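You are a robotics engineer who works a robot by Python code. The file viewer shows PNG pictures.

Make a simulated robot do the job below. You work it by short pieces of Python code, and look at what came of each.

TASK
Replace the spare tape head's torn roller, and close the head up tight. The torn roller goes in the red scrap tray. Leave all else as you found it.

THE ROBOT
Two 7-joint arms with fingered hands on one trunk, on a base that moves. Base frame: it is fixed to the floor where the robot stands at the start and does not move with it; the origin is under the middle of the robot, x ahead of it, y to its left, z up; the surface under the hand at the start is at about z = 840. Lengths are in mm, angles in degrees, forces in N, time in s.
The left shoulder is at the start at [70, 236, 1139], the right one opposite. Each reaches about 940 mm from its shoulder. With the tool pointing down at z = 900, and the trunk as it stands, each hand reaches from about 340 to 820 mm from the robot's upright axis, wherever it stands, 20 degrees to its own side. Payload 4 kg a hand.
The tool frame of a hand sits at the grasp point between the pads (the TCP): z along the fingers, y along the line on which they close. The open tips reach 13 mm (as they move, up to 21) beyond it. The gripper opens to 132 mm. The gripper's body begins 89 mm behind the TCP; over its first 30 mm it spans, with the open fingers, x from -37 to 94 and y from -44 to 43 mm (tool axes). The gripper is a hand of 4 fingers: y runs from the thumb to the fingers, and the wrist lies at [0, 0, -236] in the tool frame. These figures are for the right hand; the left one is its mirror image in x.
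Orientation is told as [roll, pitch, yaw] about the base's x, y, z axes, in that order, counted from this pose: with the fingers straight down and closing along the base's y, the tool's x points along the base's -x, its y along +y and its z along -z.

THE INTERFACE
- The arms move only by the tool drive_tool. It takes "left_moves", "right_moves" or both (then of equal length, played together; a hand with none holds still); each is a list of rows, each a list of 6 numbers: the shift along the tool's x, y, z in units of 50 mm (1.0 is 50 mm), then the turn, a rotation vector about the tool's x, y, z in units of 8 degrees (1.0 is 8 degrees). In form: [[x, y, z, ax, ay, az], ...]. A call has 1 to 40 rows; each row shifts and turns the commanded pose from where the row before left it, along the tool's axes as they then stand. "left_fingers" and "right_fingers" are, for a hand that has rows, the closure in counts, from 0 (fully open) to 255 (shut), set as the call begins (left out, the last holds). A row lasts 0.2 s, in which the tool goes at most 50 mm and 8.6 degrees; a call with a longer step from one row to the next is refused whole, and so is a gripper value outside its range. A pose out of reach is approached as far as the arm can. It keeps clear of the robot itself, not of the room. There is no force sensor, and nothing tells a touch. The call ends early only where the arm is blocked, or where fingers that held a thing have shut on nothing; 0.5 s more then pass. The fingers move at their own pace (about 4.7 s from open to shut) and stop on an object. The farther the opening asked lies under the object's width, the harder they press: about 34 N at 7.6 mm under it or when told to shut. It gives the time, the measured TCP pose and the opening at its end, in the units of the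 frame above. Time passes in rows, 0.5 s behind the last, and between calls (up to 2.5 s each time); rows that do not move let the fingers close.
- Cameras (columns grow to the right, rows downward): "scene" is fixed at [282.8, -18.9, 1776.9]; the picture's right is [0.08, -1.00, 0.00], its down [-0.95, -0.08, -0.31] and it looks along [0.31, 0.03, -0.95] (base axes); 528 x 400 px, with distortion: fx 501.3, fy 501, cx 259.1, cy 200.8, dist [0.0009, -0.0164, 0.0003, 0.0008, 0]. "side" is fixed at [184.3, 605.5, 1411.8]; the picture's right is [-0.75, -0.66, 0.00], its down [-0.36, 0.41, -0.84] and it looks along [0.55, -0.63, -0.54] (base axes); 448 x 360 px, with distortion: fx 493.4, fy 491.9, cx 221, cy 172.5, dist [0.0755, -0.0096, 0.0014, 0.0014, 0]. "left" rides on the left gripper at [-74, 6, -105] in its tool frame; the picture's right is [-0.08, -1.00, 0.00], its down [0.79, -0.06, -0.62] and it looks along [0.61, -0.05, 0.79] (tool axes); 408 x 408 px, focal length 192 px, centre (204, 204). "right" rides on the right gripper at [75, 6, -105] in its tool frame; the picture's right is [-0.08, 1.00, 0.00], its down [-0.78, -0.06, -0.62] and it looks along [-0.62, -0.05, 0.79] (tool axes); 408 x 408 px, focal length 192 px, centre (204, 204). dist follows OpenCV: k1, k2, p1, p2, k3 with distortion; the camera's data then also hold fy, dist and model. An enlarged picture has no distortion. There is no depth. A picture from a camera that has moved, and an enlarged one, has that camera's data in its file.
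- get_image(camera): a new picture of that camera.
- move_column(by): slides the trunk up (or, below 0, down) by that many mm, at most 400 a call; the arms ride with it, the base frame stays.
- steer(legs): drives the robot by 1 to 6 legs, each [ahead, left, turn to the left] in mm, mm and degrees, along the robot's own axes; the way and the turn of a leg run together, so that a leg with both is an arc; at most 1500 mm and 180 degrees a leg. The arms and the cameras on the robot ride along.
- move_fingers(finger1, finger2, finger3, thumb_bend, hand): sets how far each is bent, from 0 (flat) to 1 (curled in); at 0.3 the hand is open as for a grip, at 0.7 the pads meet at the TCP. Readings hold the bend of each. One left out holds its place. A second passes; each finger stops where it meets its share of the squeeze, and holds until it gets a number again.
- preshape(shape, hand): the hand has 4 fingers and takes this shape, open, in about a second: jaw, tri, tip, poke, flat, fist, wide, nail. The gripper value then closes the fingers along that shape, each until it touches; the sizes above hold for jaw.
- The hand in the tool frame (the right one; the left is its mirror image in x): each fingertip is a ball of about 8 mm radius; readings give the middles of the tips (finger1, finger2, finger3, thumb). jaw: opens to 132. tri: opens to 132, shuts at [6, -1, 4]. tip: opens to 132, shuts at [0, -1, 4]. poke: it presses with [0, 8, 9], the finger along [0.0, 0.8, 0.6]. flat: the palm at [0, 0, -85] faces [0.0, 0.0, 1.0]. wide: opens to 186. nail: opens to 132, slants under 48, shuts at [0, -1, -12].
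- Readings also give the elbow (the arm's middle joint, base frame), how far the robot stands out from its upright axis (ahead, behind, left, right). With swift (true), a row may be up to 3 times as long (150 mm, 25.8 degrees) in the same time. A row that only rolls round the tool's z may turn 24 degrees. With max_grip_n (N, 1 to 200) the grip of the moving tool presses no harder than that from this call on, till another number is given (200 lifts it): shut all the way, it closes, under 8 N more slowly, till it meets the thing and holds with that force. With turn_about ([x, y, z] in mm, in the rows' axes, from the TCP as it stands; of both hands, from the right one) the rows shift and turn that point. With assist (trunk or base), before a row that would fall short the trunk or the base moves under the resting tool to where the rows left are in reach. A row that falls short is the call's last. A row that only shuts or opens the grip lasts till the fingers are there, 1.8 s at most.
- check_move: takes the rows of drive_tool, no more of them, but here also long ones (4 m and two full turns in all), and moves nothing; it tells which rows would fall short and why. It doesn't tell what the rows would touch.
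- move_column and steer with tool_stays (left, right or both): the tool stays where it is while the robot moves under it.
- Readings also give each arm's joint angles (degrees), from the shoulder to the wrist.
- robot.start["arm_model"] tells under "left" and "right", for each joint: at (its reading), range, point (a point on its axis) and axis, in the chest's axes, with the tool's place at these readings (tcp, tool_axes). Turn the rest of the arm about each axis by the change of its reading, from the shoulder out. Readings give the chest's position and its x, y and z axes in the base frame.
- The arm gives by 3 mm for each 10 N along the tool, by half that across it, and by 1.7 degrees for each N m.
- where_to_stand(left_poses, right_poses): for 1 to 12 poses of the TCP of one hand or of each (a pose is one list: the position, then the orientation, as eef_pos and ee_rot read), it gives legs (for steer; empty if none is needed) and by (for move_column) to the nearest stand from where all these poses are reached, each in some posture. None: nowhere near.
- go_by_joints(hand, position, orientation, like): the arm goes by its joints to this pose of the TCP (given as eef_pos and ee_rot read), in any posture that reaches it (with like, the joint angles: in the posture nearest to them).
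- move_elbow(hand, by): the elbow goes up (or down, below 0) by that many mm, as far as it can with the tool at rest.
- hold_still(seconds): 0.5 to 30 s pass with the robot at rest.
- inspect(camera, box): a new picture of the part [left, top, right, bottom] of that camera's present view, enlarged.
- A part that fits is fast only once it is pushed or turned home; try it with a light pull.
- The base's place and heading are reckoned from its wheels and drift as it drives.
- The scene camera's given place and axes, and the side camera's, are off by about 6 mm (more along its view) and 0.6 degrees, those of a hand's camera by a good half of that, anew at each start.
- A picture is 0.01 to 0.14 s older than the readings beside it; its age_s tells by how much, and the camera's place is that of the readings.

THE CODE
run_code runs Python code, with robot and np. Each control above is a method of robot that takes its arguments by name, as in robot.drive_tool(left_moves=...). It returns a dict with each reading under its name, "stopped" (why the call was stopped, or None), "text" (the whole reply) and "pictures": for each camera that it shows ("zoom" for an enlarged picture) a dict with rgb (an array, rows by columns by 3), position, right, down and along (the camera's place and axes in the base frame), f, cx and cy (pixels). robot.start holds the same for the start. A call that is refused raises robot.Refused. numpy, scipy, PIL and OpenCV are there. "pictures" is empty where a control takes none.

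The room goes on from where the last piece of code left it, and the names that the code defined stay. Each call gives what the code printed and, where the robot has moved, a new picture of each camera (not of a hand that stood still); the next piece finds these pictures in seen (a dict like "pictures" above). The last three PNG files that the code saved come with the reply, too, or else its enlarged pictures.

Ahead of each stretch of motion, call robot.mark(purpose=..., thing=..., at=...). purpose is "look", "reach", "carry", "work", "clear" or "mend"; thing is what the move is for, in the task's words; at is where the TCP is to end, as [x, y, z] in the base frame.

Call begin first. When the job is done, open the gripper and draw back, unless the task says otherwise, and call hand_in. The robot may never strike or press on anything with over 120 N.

Request:
begin()

```text
The code runs in /workdir/runs/start0.
time: 0.0
left_eef_pos: [522.6, 200.5, 1041.0]
left_ee_rot: [0.0, 0.0, -0.1]
left_finger_gap: 131.9
left_shape: jaw
left_bend: [0.3, 0.3, 0.3, 0.3]
left_fingertips: [[-22.1, 73.8, 4.0], [0.0, 73.7, 5.1], [23.7, 74.1, 5.0], [-0.1, -76.3, 3.8]]
left_joint angles: [134.9, 31.8, -117.5, 98.5, -83.7, 36.3, -120.5]
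left_elbow: [299.0, 398.3, 1348.2]
right_eef_pos: [433.5, -219.7, 1093.4]
right_ee_rot: [-0.1, 0.1, 0.0]
right_finger_gap: 131.9
right_shape: jaw
right_bend: [0.3, 0.3, 0.3, 0.3]
right_fingertips: [[23.1, 73.5, 4.7], [0.4, 73.8, 4.8], [-23.2, 74.2, 4.8], [0.0, -75.7, 3.6]]
right_joint angles: [151.6, 38.7, -120.5, 114.7, -83.7, 46.0, 65.5]
right_elbow: [222.1, -436.0, 1386.0]
trunk travel left (down, up): [-618.0, 322.0]
robot x, y, heading: [0.4, -2.5, -0.2]
stands out: [623.0, 288.0, 475.0, 511.0]
chest position: [3.7, 0.6, 1139.2]
chest axes: [[1.0, 0.0, -0.0032], [0.0, 1.0, 0.0001], [0.0032, -0.0001, 1.0]]
at 0 s; pictures: scene, right, left, side
```

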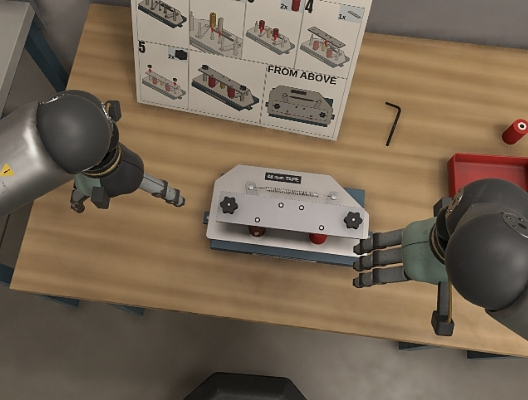

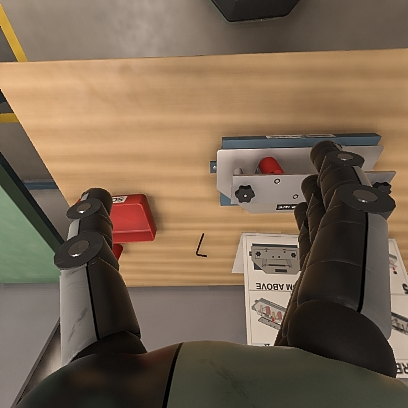

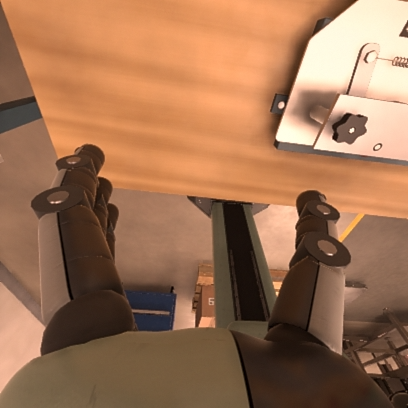

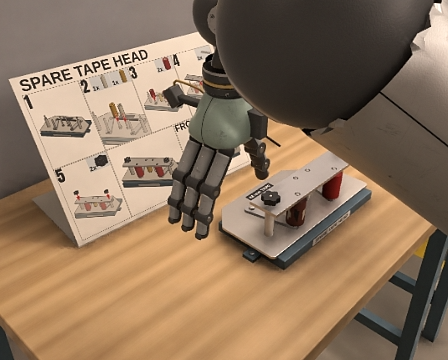

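```python
from PIL import Image
def save(p,name):
    Image.fromarray(np.asarray(p['rgb']).astype(np.uint8)).save(name)
def insp(cam,box,name=None):
    r=robot.inspect(camera=cam,box=box)
    p=r['pictures']['zoom']
    if name: save(p,name)
    return p
a=insp('scene',[120,0,380,150],'a.png')
b=insp('scene',[190,150,390,280],'b.png')
c=insp('side',[0,30,230,250],'c.png')
print(a['rgb'].shape,{k:v for k,v in a.items() if k!='rgb'})
print(robot.start.keys())
print(robot.start['arm_model'])
```

```text
(399, 528, 3) {'position': array([ 282.8,  -18.9, 1776.9]), 'right': array([ 0.0824, -0.9966,  0.    ]), 'down': array([-0.9465, -0.0783, -0.3132]), 'along': array([ 0.3121,  0.0258, -0.9497]), 'f': 1017.3, 'cx': 282.7, 'cy': 417.9, 'age_s': 0.039}
dict_keys(['stopped', 'text', 'time', 'left_eef_pos', 'left_ee_rot', 'left_finger_gap', 'left_shape', 'left_bend', 'left_fingertips', 'left_joint angles', 'left_elbow', 'right_eef_pos', 'right_ee_rot', 'right_finger_gap', 'right_shape', 'right_bend', 'right_fingertips', 'right_joint angles', 'right_elbow', 'trunk travel left (down, up)', 'robot x, y, heading', 'stands out', 'chest position', 'chest axes', 'pictures', 'arm_model'])
{'left': {'at': [134.87, 31.75, -117.54, 98.52, -83.71, 36.3, -120.47], 'range': [[-66.0, 170.0], [-23.0, 147.0], [-147.0, 147.0], [2.0, 144.0], [-84.0, 84.0], [-115.0, 115.0], [-172.0, 172.0]], 'point': [[66.4, 162.4, 0.5], [66.4, 235.6, 0.5], [129.0, 290.5, 63.2], [295.7, 394.8, 209.6], [474.4, 176.9, 204.3], [514.8, 200.5, 141.3], [515.1, 200.5, 86.3]], 'axis': [[0.0, -1.0, 0.0001], [-0.7077, 0.0001, 0.7065], [-0.6008, -0.5263, -0.6017], [0.4556, 0.393, -0.7987], [-0.6914, -0.4089, -0.5956], [-0.5074, 0.8617, -0.0025], [-0.0052, -0.0001, 1.0]], 'slides': [False, False, False, False, False, False, False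], 'tcp': [516.0, 200.5, -95.0], 'tool_axes': [[-1.0, -0.0003, -0.0052], [-0.0003, 1.0, 0.0001], [0.0052, 0.0001, -1.0]]}, 'right': {'at': [151.56, 38.74, -120.52, 114.66, -83.72, 45.95, 65.5], 'range': [[-66.0, 170.0], [-23.0, 147.0], [-147.0, 147.0], [2.0, 144.0], [-84.0, 84.0], [-115.0, 115.0], [-172.0, 172.0]], 'point': [[66.4, -162.1, 0.5], [66.4, -235.4, 0.5], [104.8, -300.6, 72.1], [216.7, -431.6, 246.6], [372.1, -196.5, 248.6], [423.7, -219.9, 194.3], [424.0, -219.9, 139.3]], 'axis': [[0.0, -1.0, 0.0001], [0.8809, -0.0001, -0.4734], [0.3692, -0.6257, 0.6871], [-0.6084, 0.3962, 0.6877], [0.6286, -0.2884, 0.7223], [0.415, 0.9098, 0.002], [0.0055, -0.0003, -1.0]], 'slides': [False, False, False, False, False, False, False], 'tcp': [425.0, -220.0, -42.0], 'tool_axes': [[-1.0, 0.0003, -0.0055], [0.0003, 1.0, -0.0003], [0.0055, -0.0003, -1.0]]}}
at 0 s; pictures: a.png, b.png, c.png
```

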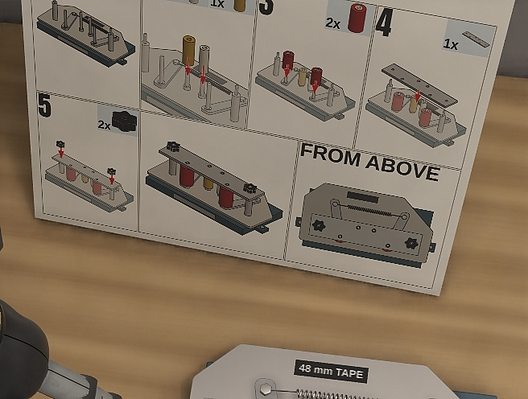

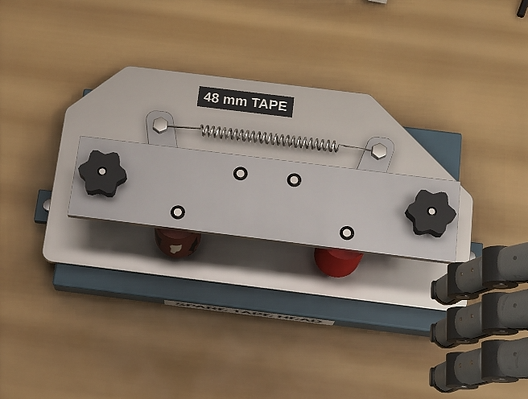

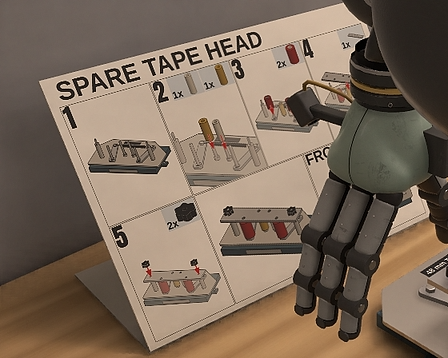

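```python
a=insp('scene',[130,0,260,110],'a.png')
b=insp('scene',[240,0,370,110],'b.png')
c=insp('side',[210,140,380,276],'c.png')
```

```text
at 0 s; pictures: a.png, b.png, c.png
```

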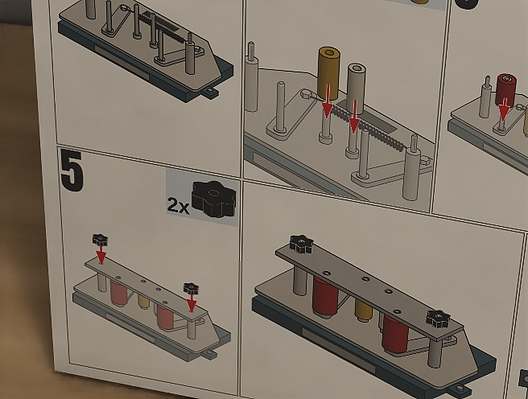

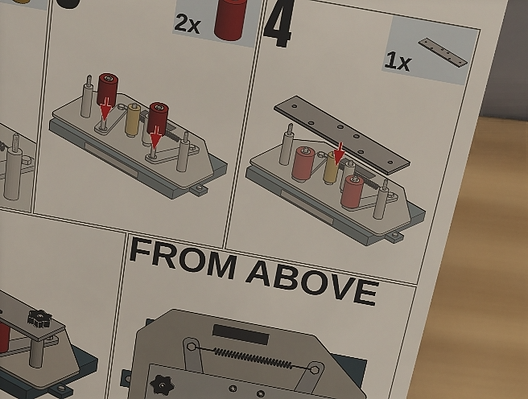

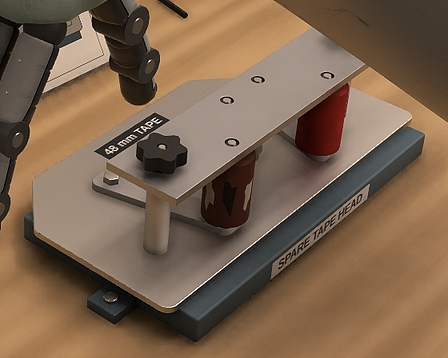

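```python
a=insp('scene',[200,175,288,241],'a.png')
b=insp('scene',[310,185,398,251],'b.png')
c=insp('scene',[380,90,528,202],'c.png')
```

```text
at 0 s; pictures: a.png, b.png, c.png
```

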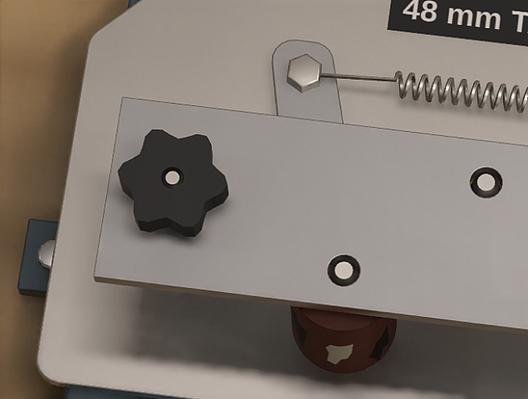

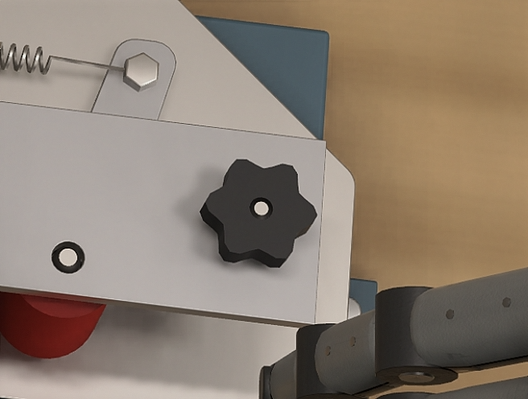

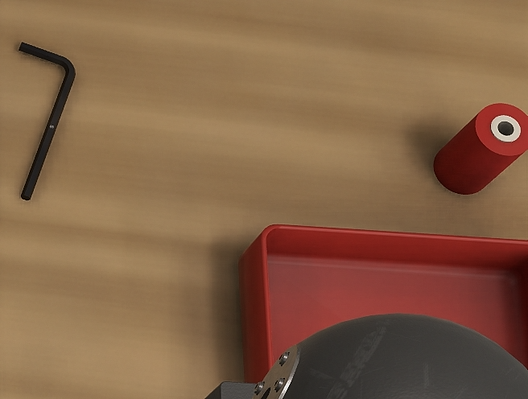

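```python
a=insp('left',[260,20,408,168],'a.png')
b=insp('right',[200,120,310,230],'b.png')
c=insp('right',[80,175,180,275],'c.png')
```

```text
at 0 s; pictures: a.png, b.png, c.png
```

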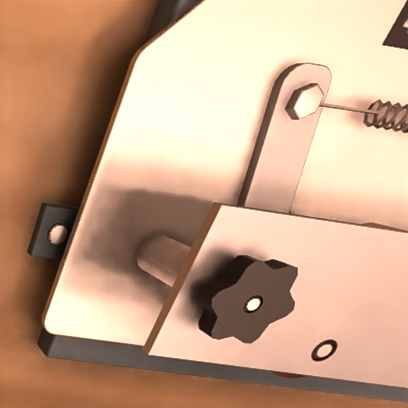

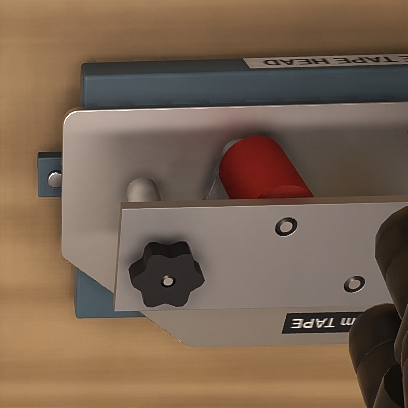

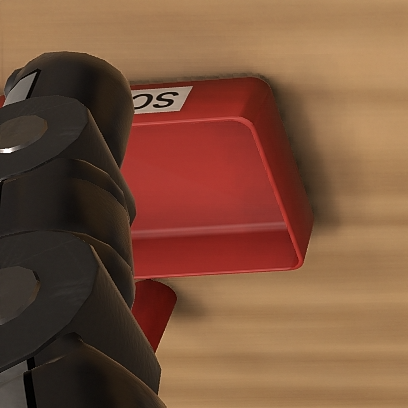

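```python
import cv2, pickle
from scipy.spatial.transform import Rotation as Rot
from scipy.optimize import least_squares
def ray(p,u,v):
    d=np.array(p['along'])+np.array(p['right'])*(u-p['cx'])/p['f']+np.array(p['down'])*(v-p['cy'])/p.get('fy',p['f'])
    return np.array(p['position'],float),d/np.linalg.norm(d)
def onz(p,u,v,z):
    o,d=ray(p,u,v); return o+d*(z-o[2])/d[2]
def proj(p,X):
    X=np.asarray(X,float)-np.array(p['position'])
    z=X@np.array(p['along'])
    return np.stack([p['cx']+p['f']*(X@np.array(p['right']))/z,p['cy']+p['f']*(X@np.array(p['down']))/z],-1)
def tri(obs):
    A=np.zeros((3,3));b=np.zeros(3);rs=[ray(*o) for o in obs]
    for o,d in rs:
        M=np.eye(3)-np.outer(d,d);A+=M;b+=M@o
    X=np.linalg.solve(A,b)
    return X,[round(float(np.linalg.norm(np.cross(X-o,d))),1) for o,d in rs]
def big(p,name,s=2):
    im=np.asarray(p['rgb']).astype(np.uint8)
    Image.fromarray(cv2.resize(im,None,fx=s,fy=s,interpolation=cv2.INTER_CUBIC)).save(name)
np.set_printoptions(precision=2,suppress=True,linewidth=150)
S0=insp('scene',[200,150,380,286]); D0=insp('side',[210,140,380,276]); L0=insp('left',[260,20,408,168]); R0=insp('right',[200,110,400,310])
big(S0,'a.png');big(D0,'b.png');big(R0,'c.png')
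for p in (S0,D0,L0,R0): print({k:v for k,v in p.items() if k!='rgb'},p['rgb'].shape)
print(robot.start['pictures']['scene'].keys())
```

```text
{'position': array([ 282.8,  -18.9, 1776.9]), 'right': array([ 0.08, -1.  ,  0.  ]), 'down': array([-0.95, -0.08, -0.31]), 'along': array([ 0.31,  0.03, -0.95]), 'f': 1470.8, 'cx': 173.4, 'cy': 149.0, 'age_s': 0.039} (399, 528, 3)
{'position': array([ 184.3,  605.5, 1411.8]), 'right': array([-0.75, -0.66,  0.  ]), 'down': array([-0.36,  0.41, -0.84]), 'along': array([ 0.55, -0.63, -0.54]), 'f': 1300.3, 'cx': 30.8, 'cy': 85.8, 'age_s': 0.048} (358, 448, 3)
{'position': array([ 596.7,  206. , 1146. ]), 'right': array([ 0.08, -1.  ,  0.  ]), 'down': array([-0.78, -0.06,  0.62]), 'along': array([-0.62, -0.05, -0.79]), 'f': 528.6, 'cx': -154.4, 'cy': 507.2, 'age_s': 0.03} (408, 408, 3)
{'position': array([ 357. , -215.4, 1199.5]), 'right': array([ 0.08,  1.  , -0.  ]), 'down': array([ 0.79, -0.06,  0.62]), 'along': array([ 0.61, -0.05, -0.79]), 'f': 391.1, 'cx': 8.2, 'cy': 191.8, 'age_s': 0.04} (408, 408, 3)
dict_keys(['position', 'right', 'down', 'along', 'f', 'cx', 'cy', 'fy', 'dist', 'model', 'age_s', 'rgb'])
at 0 s; pictures: a.png, b.png, c.png
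```

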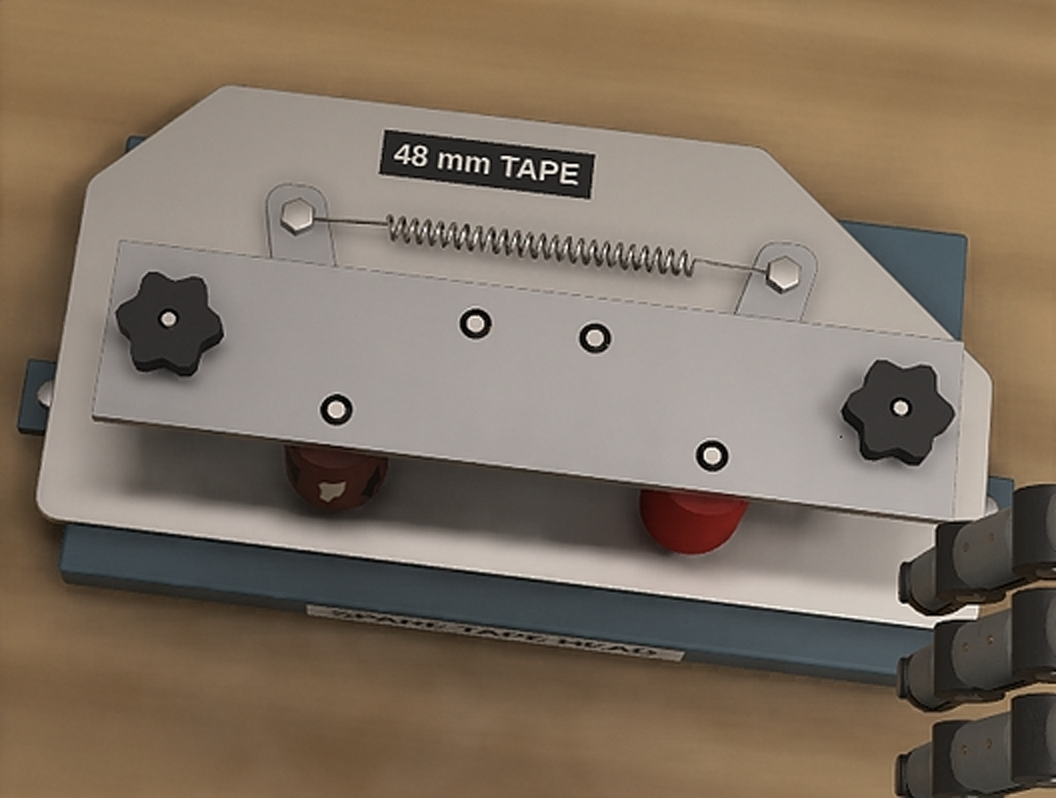

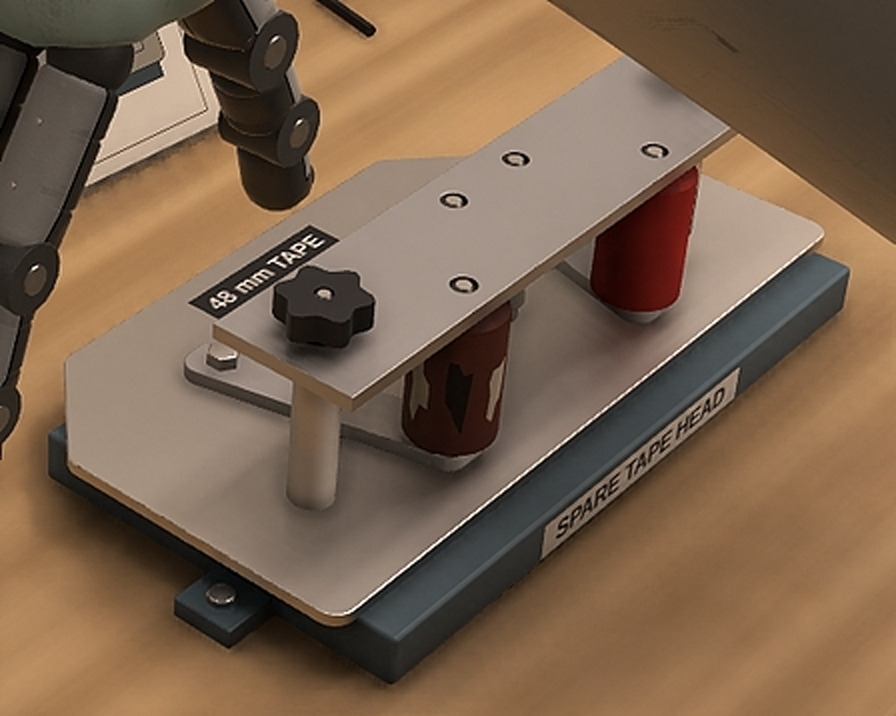

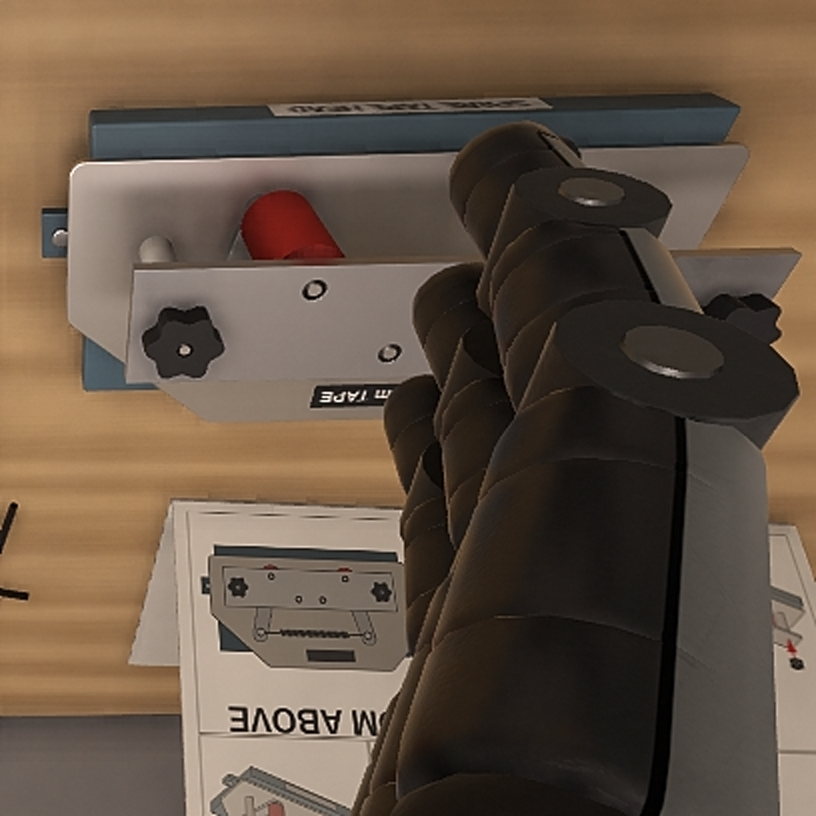

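```python
h=lambda p,u,v:(p,u/2,v/2)
F={
'kL':[h(S0,169,319),h(D0,325,294),(L0,254,304)],
'kR':[h(S0,901,408),h(R0,185,350)],
'p1':[h(S0,336.5,409.5),h(D0,464,285),(L0,324,350)],
'p2':[h(S0,475.5,323.5),h(D0,454,200.5)],
'p3':[h(S0,595,338),h(D0,516,159),h(R0,389.5,353)],
'p4':[h(S0,712,455.5),h(D0,655,150.5),h(R0,314.5,289.5)],
'cLF':[h(S0,93,416),h(D0,352,399),(L0,151,354),h(R0,801,253)],
'cLB':[h(S0,120,240),h(D0,213,321),(L0,221,203)],
'cRB':[h(S0,964,341),h(R0,126,382)],
'cRF':[h(S0,953,521),h(R0,134,268)],
'hexL':[h(S0,297,215),h(D0,222,351),(L0,306,102)],
'boltL':[h(D0,222,594),(L0,58,235)],
'baseFL':[h(S0,61,570),h(D0,396,645),h(R0,740,106)],
'baseFR':[h(D0,851,268),h(R0,90,125)],
}
for k,o in F.items(): print(k,*tri(o))
for k,o in F.items():
    if k[0] in 'pc': print(k,[onz(*x,940) for x in o])
```

```text
kL [548.5   56.51 947.36] [3.9, 5.8, 3.9]
kR [ 535.3  -162.35  952.74] [2.7, 2.7]
p1 [529.44   5.57 932.43] [4.3, 6.2, 3.7]
p2 [561.62 -33.93 927.4 ] [4.6, 4.6]
p3 [561.62 -71.19 927.19] [5.9, 3.7, 2.6]
p4 [ 527.89 -108.    926.92] [6.0, 4.2, 2.2]
cLF [522.96  75.83 931.07] [5.3, 6.0, 4.7, 3.1]
cLB [577.09  75.24 932.78] [3.9, 5.6, 3.5]
cRB [ 561.94 -183.2   937.33] [2.4, 2.4]
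cRF [ 506.69 -180.78  937.23] [2.5, 2.5]
hexL [609.27  25.23 877.59] [3.9, 6.6, 4.1]
boltL [551.77 100.3  854.07] [5.2, 5.2]
baseFL [493.04  90.42 855.82] [6.3, 3.9, 2.6]
baseFR [ 485.61 -192.13  852.29] [2.1, 2.1]
p1 [array([522.96,   4.01, 940.  ]), array([527.43,  20.64, 940.  ]), array([530.43,   7.75, 940.  ])]
p2 [array([553.  , -35.14, 940.  ]), array([556.83, -17.53, 940.  ])]
p3 [array([551.41, -70.97, 940.  ]), array([555.35, -52.54, 940.  ]), array([554.94, -78.17, 940.  ])]
p4 [array([ 518.03, -107.33,  940.  ]), array([522.78, -88.1 , 940.  ]), array([ 522.06, -113.39,  940.  ])]
cLF [array([515.03,  75.59, 940.  ]), array([519.78,  91.1 , 940.  ]), array([523.38,  76.39, 940.  ]), array([520.02,  64.57, 940.  ])]
cLB [array([570.55,  73.51, 940.  ]), array([574.85,  87.44, 940.  ]), array([577.  ,  75.75, 940.  ])]
cRB [array([ 559.54, -180.66,  940.  ]), array([ 561.71, -185.29,  940.  ])]
cRF [array([ 504.03, -178.39,  940.  ]), array([ 507.26, -182.74,  940.  ])]
at 0 s; pictures: none, as the robot has not moved
```

```python
r=robot.get_image(camera='right'); print(r['text']); print({k:v for k,v in r['pictures']['right'].items() if k!='rgb'})
print({k:v for k,v in robot.start['pictures']['right'].items() if k!='rgb'})
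print({k:v for k,v in robot.start['pictures']['left'].items() if k!='rgb'})
r=robot.inspect(camera='right',box=[200,120,310,230]); print(r['text'])
a=insp('scene',[130,160,218,226]); b=insp('side',[150,140,290,252]); c=insp('scene',[340,225,428,291])
big(a,'a.png');big(b,'b.png');big(c,'c.png')
Sa,Db,Sc=a,b,c
```

```text
taken
{'position': array([ 357. , -215.4, 1199.5]), 'right': array([ 0.08,  1.  , -0.  ]), 'down': array([ 0.79, -0.06,  0.62]), 'along': array([ 0.61, -0.05, -0.79]), 'f': 191.7, 'cx': 204.0, 'cy': 204.0, 'age_s': 0.04}
{'position': array([ 357. , -215.4, 1199.5]), 'right': array([ 0.08,  1.  , -0.  ]), 'down': array([ 0.79, -0.06,  0.62]), 'along': array([ 0.61, -0.05, -0.79]), 'f': 191.7, 'cx': 204.0, 'cy': 204.0, 'age_s': 0.04}
{'position': array([ 596.7,  206. , 1146. ]), 'right': array([ 0.08, -1.  ,  0.  ]), 'down': array([-0.78, -0.06,  0.62]), 'along': array([-0.62, -0.05, -0.79]), 'f': 191.7, 'cx': 204.0, 'cy': 204.0, 'age_s': 0.03}
3.71 times; it has an f, cx and cy of its own
at 0 s; pictures: a.png, b.png, c.png
```

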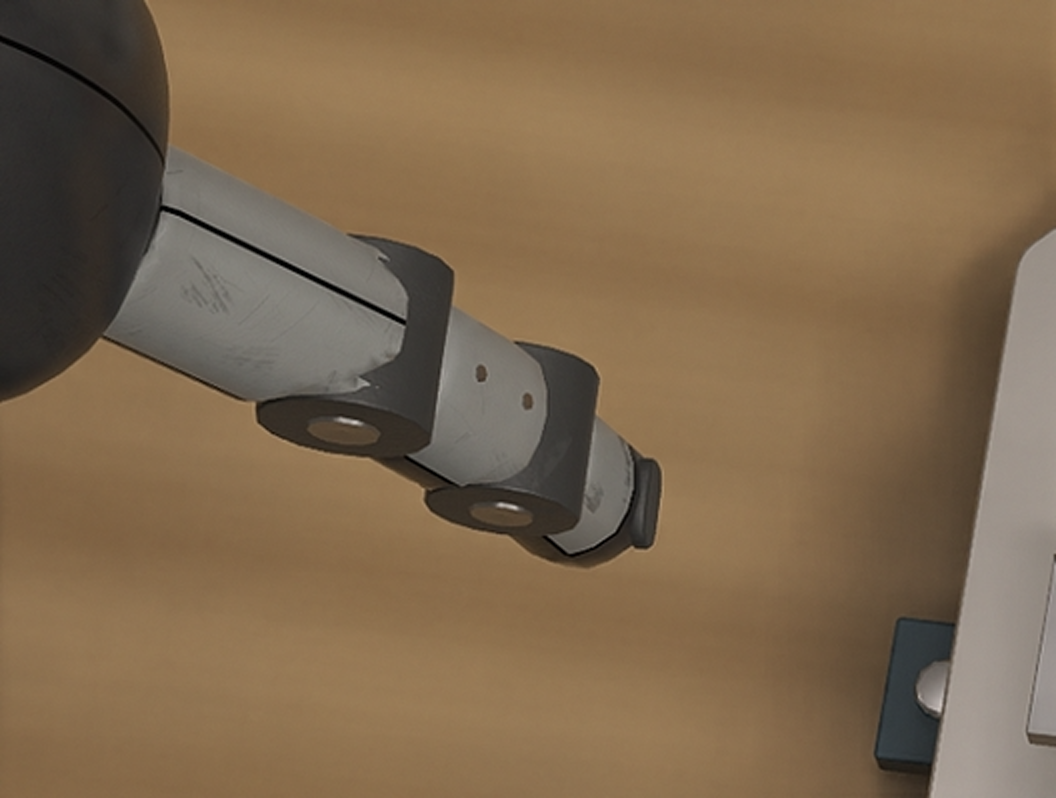

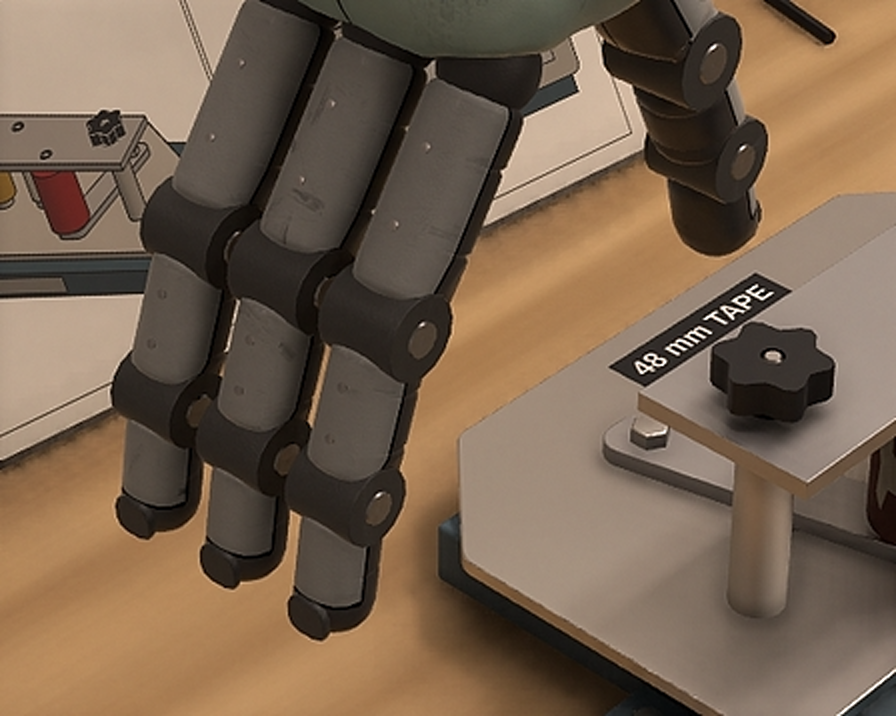

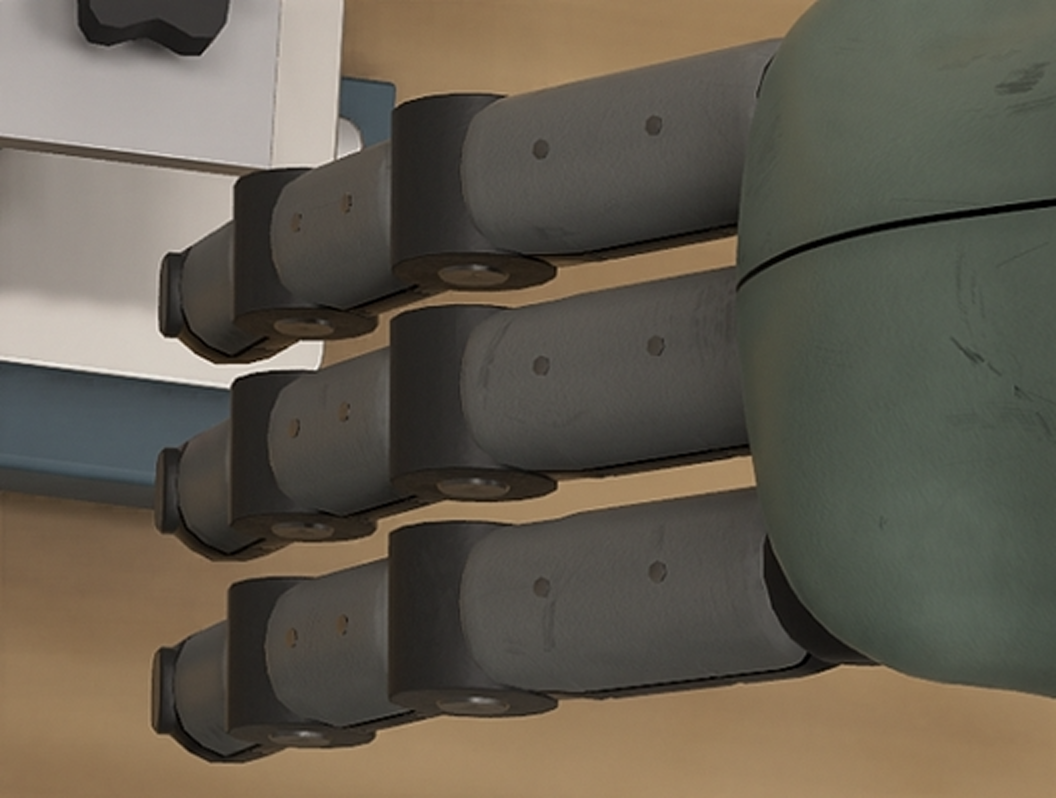

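```python
R00=np.diag([-1.,1,-1])
def Rm(rpy): return Rot.from_euler('xyz',rpy,degrees=True).as_matrix()@R00
def rpy(R): return Rot.from_matrix(R@R00).as_euler('xyz',degrees=True)
def pose(r,hd): return np.array(r[hd+'_eef_pos'],float),Rm(r[hd+'_ee_rot'])
def tips(r,hd):
    p,R=pose(r,hd); return p+np.array(r[hd+'_fingertips'])@R.T
CAL={c:np.zeros(6) for c in ['scene','side','left','right']}
def cor(p,cam=None,x=None):
    cam=cam or p['cam']; x=CAL[cam] if x is None else x
    M=np.stack([p['right'],p['down'],p['along']],1).astype(float)
    q=dict(p); q['position']=np.array(p['position'])+M@x[:3]
    M2=M@Rot.from_rotvec(np.radians(x[3:])).as_matrix()
    q['right'],q['down'],q['along']=M2.T
    return q
def insp(cam,box,name=None,s=2):
    p=robot.inspect(camera=cam,box=[int(round(b)) for b in box])['pictures']['zoom']; p['cam']=cam
    if name: big(p,name,s)
    return p
for p,c in ((S0,'scene'),(D0,'side'),(L0,'left'),(R0,'right'),(Sa,'scene'),(Db,'side'),(Sc,'scene')): p['cam']=c
def over(p,name,balls=(),lines=(),pts=(),s=2):
    im=cv2.resize(np.asarray(p['rgb']).astype(np.uint8),None,fx=s,fy=s,interpolation=cv2.INTER_CUBIC).copy()
    q=cor(p); I=lambda a:tuple(int(round((t*s-0.5)*16)) for t in a)
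    for X,rad in balls:
        u=proj(q,X); z=(np.array(X)-q['position'])@q['along']
        cv2.circle(im,I(u),int(rad*q['f']/z*s*16),(0,255,0),1,cv2.LINE_AA,4)
    for L in lines:
        u=proj(q,L)
        for i in range(len(u)-1): cv2.line(im,I(u[i]),I(u[i+1]),(0,255,255),1,cv2.LINE_AA,4)
    for X in pts: cv2.circle(im,I(proj(q,X)),32,(255,0,255),-1,cv2.LINE_AA,4)
    Image.fromarray(im).save(name)
OBS=[]
for k,o in F.items():
    if k.startswith('base'): continue
    for (p,u,v) in o: OBS.append((k,p,u,v,0.8))
KNOWN={}
PLANES=[['cLF','cLB','cRB','cRF','p1','p2','p3','p4'],['kL','kR']]
def ba(verbose=True):
    global PT
    names=sorted(set(o[0] for o in OBS)); cams=list(CAL)
    X0=[]
    for n in names:
        ob=[(cor(o[1]),o[2],o[3]) for o in OBS if o[0]==n]
        X0.append(KNOWN[n][0] if n in KNOWN else tri(ob)[0])
    def res(x):
        C={c:x[6*i:6*i+6] for i,c in enumerate(cams)}; P={n:x[24+3*i:27+3*i] for i,n in enumerate(names)}
        out=[]
        for n,p,u,v,sg in OBS:
            q=cor(p,x=C[p['cam']]); z=(P[n]-q['position'])@q['along']
            s=np.hypot(sg,(0.5 if p['cam'] in('left','right') else 0)*q['f']/z)
            out+=list((proj(q,P[n])-[u,v])/s)
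        for c in cams:
            k=1 if c in('scene','side') else .55
            out+=list(C[c]/(k*np.array([4,4,7,.4,.4,.4])))
        for n,(X,s) in KNOWN.items():
            if n in P: out+=list((P[n]-X)/s)
        for pl in PLANES:
            z=np.array([P[n][2] for n in pl if n in P]); out+=list((z-z.mean())/0.3)
        return np.array(out)
    s=least_squares(res,np.r_[np.concatenate([CAL[c] for c in cams]),np.concatenate(X0)],loss='soft_l1',f_scale=2)
    cov=np.linalg.inv(s.jac.T@s.jac); sd=np.sqrt(np.diag(cov))
    for i,c in enumerate(cams): CAL[c]=s.x[6*i:6*i+6]
    PT={n:s.x[24+3*i:27+3*i] for i,n in enumerate(names)}
    if verbose:
        for i,c in enumerate(cams): print(c,CAL[c],sd[6*i:6*i+6])
        for i,n in enumerate(names): print(n,PT[n],sd[24+3*i:27+3*i])
        rr=res(s.x)[:2*len(OBS)].reshape(-1,2)
        print('rms',rr.std(),[(o[0],o[1]['cam'],e.round(1)) for o,e in zip(OBS,rr) if np.abs(e).max()>2])
ba()
st=robot.start
B=[(t,8) for t in np.r_[tips(st,'left'),tips(st,'right')]]
over(Sa,'a.png',B);over(Db,'b.png',B);over(Sc,'c.png',B)
```

```text
scene [ 1.29 -1.33  5.6   0.18  0.12  0.1 ] [3.37 3.28 4.3  0.23 0.23 0.21]
side [ 1.99 -2.33 -0.95  0.03  0.39 -0.2 ] [3.17 3.23 4.8  0.22 0.22 0.25]
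left [-0.99 -0.7  -1.47  0.13 -0.04  0.01] [1.84 1.96 2.41 0.21 0.2  0.2 ]
right [-0.17 -0.98 -1.56  0.06  0.05 -0.1 ] [1.99 1.91 2.46 0.21 0.2  0.18]
boltL [550.49  95.98 852.34] [2.12 1.88 3.09]
cLB [577.78  71.24 932.56] [2.08 1.78 2.57]
cLF [522.26  73.31 932.45] [1.97 1.75 2.55]
cRB [ 566.15 -184.03  932.5 ] [2.22 2.1  2.58]
cRF [ 510.28 -181.55  932.5 ] [2.1  2.06 2.58]
hexL [610.    21.13 877.43] [2.26 1.91 2.99]
kL [548.98  52.58 947.46] [2.   1.76 2.52]
kR [ 539.25 -162.97  947.51] [2.12 2.   2.55]
p1 [529.74   1.55 932.54] [2.   1.77 2.56]
p2 [559.88 -37.81 932.5 ] [2.08 1.8  2.58]
p3 [558.3  -73.82 932.52] [2.09 1.83 2.58]
p4 [ 524.74 -110.23  932.56] [2.05 1.87 2.58]
rms 0.32578678292117547 []
at 0 s; pictures: a.png, b.png, c.png
```

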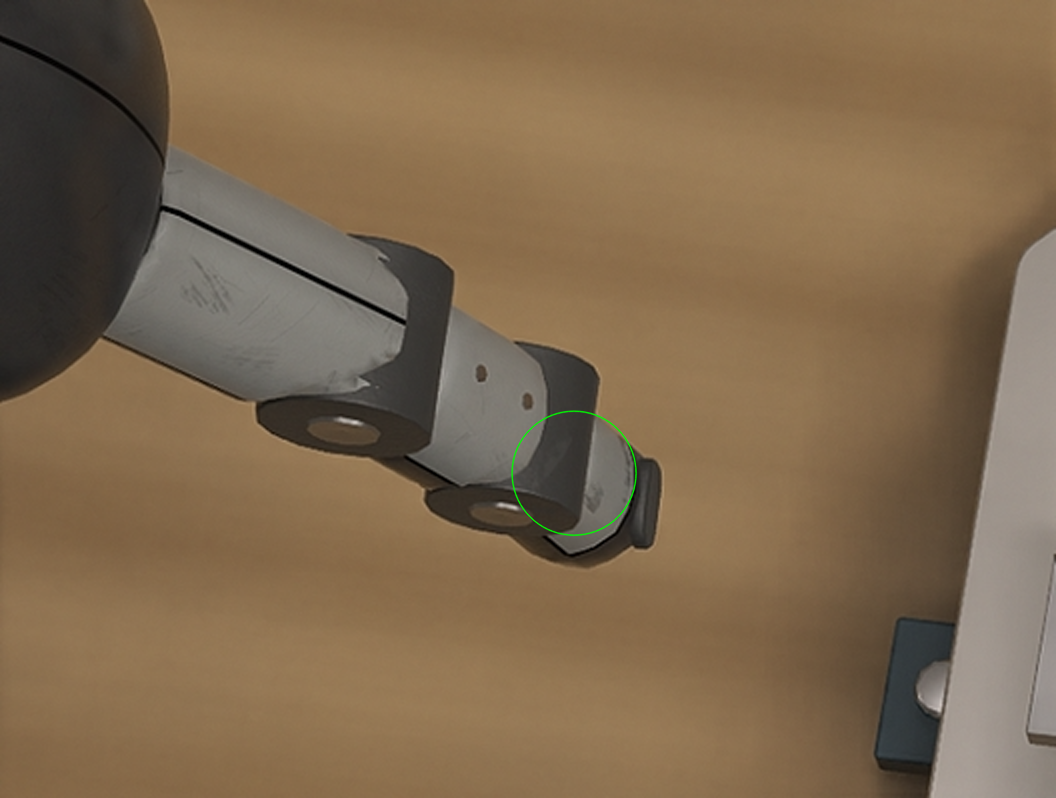

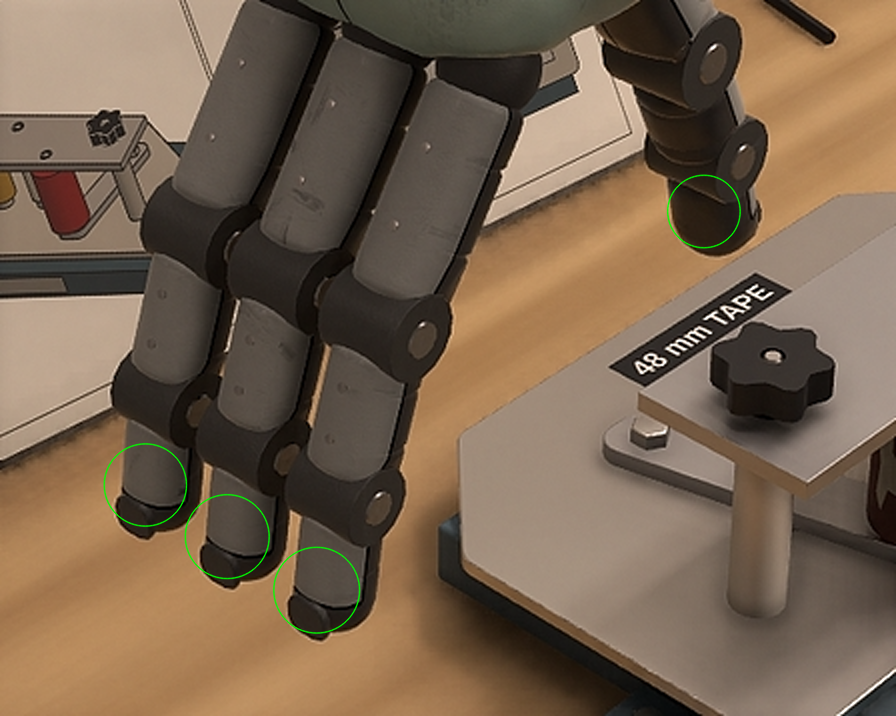

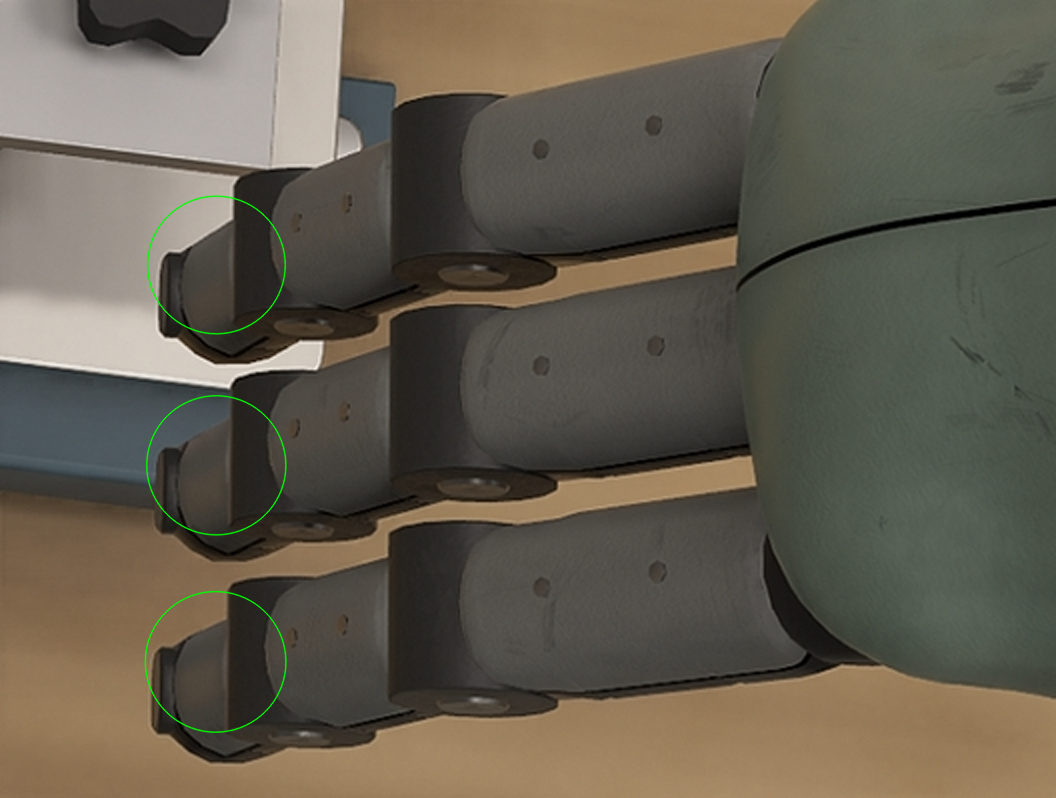

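```python
tl,tr=tips(st,'left'),tips(st,'right')
for i in range(4): KNOWN['tl%d'%i]=(tl[i],0.7); KNOWN['tr%d'%i]=(tr[i],0.7)
def add(n,p,U,V,sg=0.8,s=2): OBS.append((n,p,U/s,V/s,sg))
add('tl3',Sa,582,497,3)
add('tr2',Sc,229,291,3);add('tr1',Sc,227,488,3);add('tr0',Sc,225,688,3)
add('tl0',Db,158,492,2);add('tl1',Db,243,540,2);add('tl2',Db,333,590,2);add('tl3',Db,715,213,2)
ba()
La=insp('left',[30,120,130,220]);Lb=insp('left',[270,170,370,270]);Ra=insp('right',[280,130,400,250]);Rb=insp('right',[50,160,150,260])
over(La,'a.png',[(t,8) for t in tl]);over(Lb,'b.png',[(t,9) for t in tl]);over(Ra,'c.png',[(t,8) for t in tr])
```

```text
scene [ 0.47 -3.82  6.08  0.2   0.1   0.12] [2.96 2.89 2.33 0.22 0.22 0.15]
side [ 0.23 -2.32 -1.23  0.09  0.31 -0.12] [2.3  2.47 3.47 0.21 0.19 0.22]
left [-1.92 -2.36 -3.28  0.21 -0.06 -0.03] [1.34 1.4  1.77 0.22 0.2  0.19]
right [ 1.01  0.59 -0.29 -0.03  0.08 -0.07] [1.31 1.29 1.94 0.2  0.2  0.17]
boltL [553.3   97.36 852.56] [1.03 1.13 1.76]
cLB [580.5   72.54 932.79] [0.93 0.83 1.3 ]
cLF [524.95  74.65 932.68] [0.84 0.79 1.28]
cRB [ 568.81 -182.77  932.72] [1.1  1.08 1.33]
cRF [ 512.92 -180.29  932.71] [0.99 1.03 1.33]
hexL [612.78  22.48 877.72] [1.12 1.03 1.71]
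kL [551.68  53.87 947.7 ] [0.86 0.81 1.28]
kR [ 541.9  -161.71  947.73] [1.   0.97 1.34]
p1 [532.44   2.86 932.75] [0.87 0.82 1.3 ]
p2 [562.59 -36.53 932.72] [0.95 0.87 1.32]
p3 [561.01 -72.53 932.74] [0.96 0.87 1.33]
p4 [ 527.41 -108.94  932.76] [0.94 0.89 1.34]
tl0 [ 544.78  274.49 1036.76] [0.62 0.63 0.64]
tl1 [ 522.62  274.11 1035.88] [0.62 0.62 0.62]
tl2 [ 499.02  274.39 1036.21] [0.61 0.63 0.64]
tl3 [ 522.54  124.19 1037.23] [0.56 0.59 0.63]
tr0 [ 410.27 -146.16 1088.58] [0.57 0.57 0.69]
tr1 [ 433.15 -145.94 1088.49] [0.56 0.56 0.69]
tr2 [ 456.54 -145.67 1088.42] [0.57 0.57 0.69]
rms 0.32037910807751774 []
at 0 s; pictures: a.png, b.png, c.png
```

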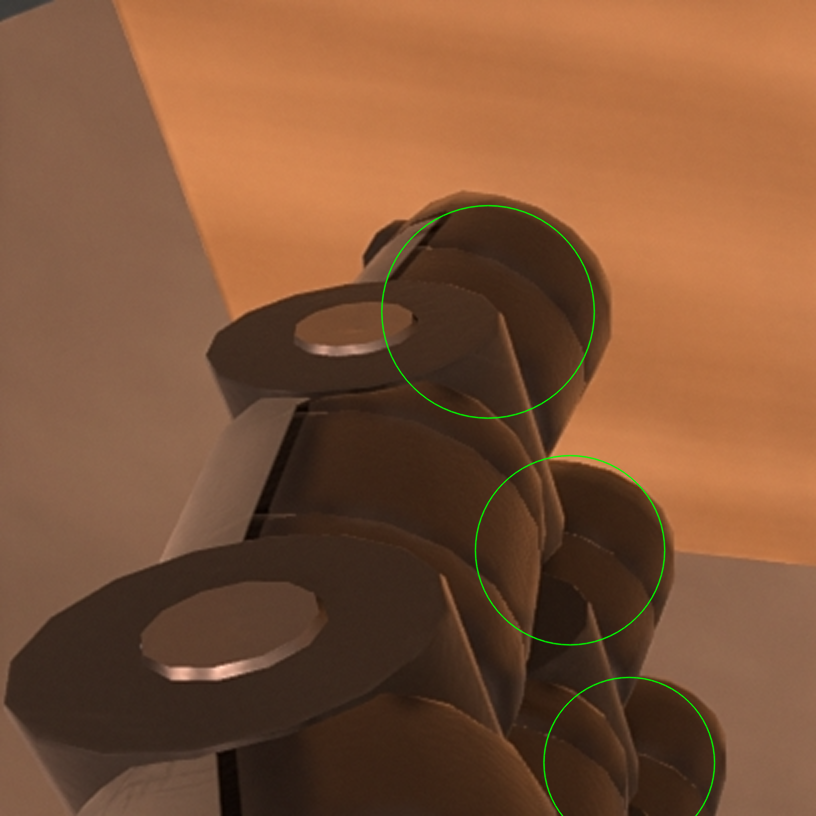

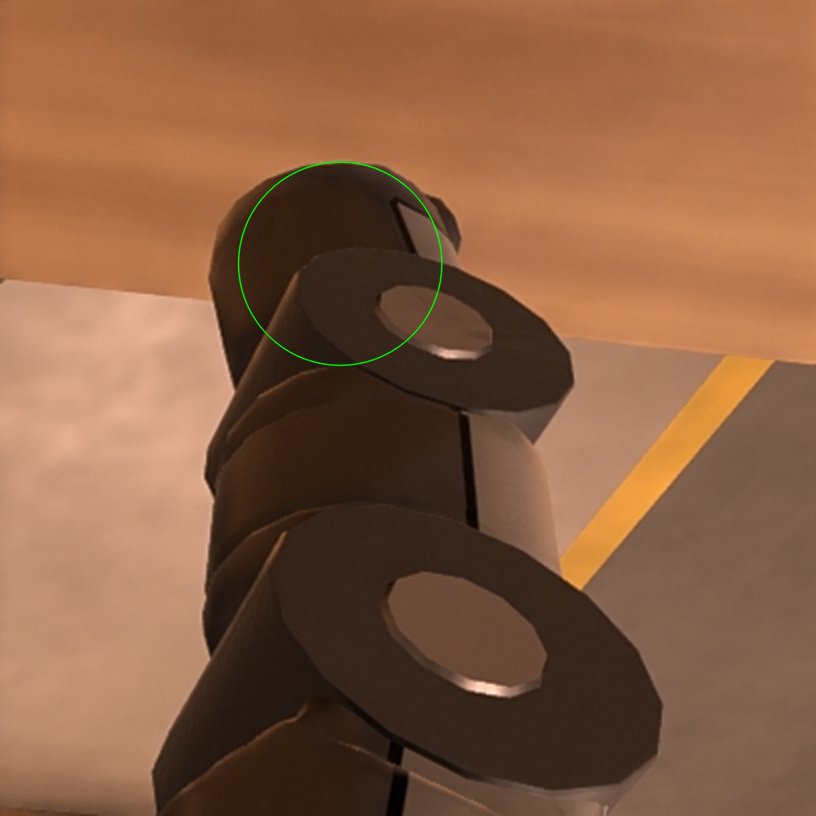

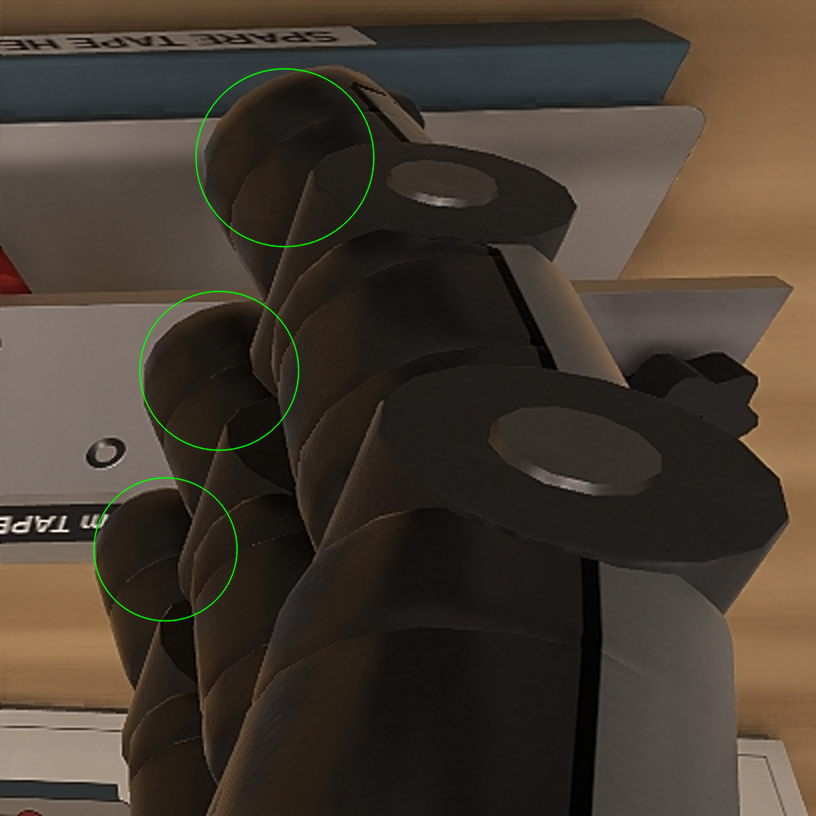

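```python
def rect(p,c,half=30,ppm=8):
    # top view: up = +x, left = +y
    q=cor(p); n=int(2*half*ppm); g=(np.arange(n)+.5)/ppm-half
    X=np.stack([c[0]-g[:,None]+0*g[None],c[1]-g[None]+0*g[:,None],np.full((n,n),c[2])],-1)
    u=proj(q,X).astype(np.float32)-0.5
    return cv2.remap(np.asarray(p['rgb']).astype(np.uint8),u[...,0],u[...,1],cv2.INTER_CUBIC)
SZ={'scene':(528,400),'side':(448,360),'left':(408,408),'right':(408,408)}
def look(cam,X,zoom=6,name=None,s=2):
    p=robot.get_image(camera=cam)['pictures'][cam]; p['cam']=cam
    u=proj(cor(p),X); W,H=SZ[cam]; w,hh=W/zoom,H/zoom
    l=np.clip(u[0]-w/2,0,W-w); t=np.clip(u[1]-hh/2,0,H-hh)
    return insp(cam,[l,t,l+w,t+hh],name,s)
def dial(im,half=30,ppm=8,rads=(12,16)):
    im=(255*(im/255.)**0.6).astype(np.uint8); c=int(half*ppm)
    for r_ in rads: cv2.circle(im,(c,c),int(r_*ppm),(0,255,0),1,cv2.LINE_AA)
    for a in range(0,360,10):
        d=np.array([-np.sin(np.radians(a)),-np.cos(np.radians(a))])
        cv2.line(im,tuple((c+d*19*ppm).astype(int)),tuple((c+d*(23 if a%30==0 else 21)*ppm).astype(int)),(255,0,0),1,cv2.LINE_AA)
        if a%30==0: cv2.putText(im,str(a),tuple((c+d*26*ppm+[-12,4]).astype(int)),0,0.45,(255,0,0),1)
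    cv2.drawMarker(im,(c,c),(255,0,0),0,10)
    return im
KL0=look('scene',PT['kL']);KR0=look('scene',PT['kR']);KLs0=look('side',PT['kL'],6,'b.png');KLl0=look('left',PT['kL'],5); KRr0=look('right',PT['kR'],6,'c.png')
Image.fromarray(np.vstack([np.hstack([dial(rect(KL0,PT['kL'])),dial(rect(KR0,PT['kR']))]),np.hstack([dial(rect(KLs0,PT['kL'])),dial(rect(KRr0,PT['kR']))])])).save('a.png')
```

```text
at 0 s; pictures: b.png, c.png, a.png
```

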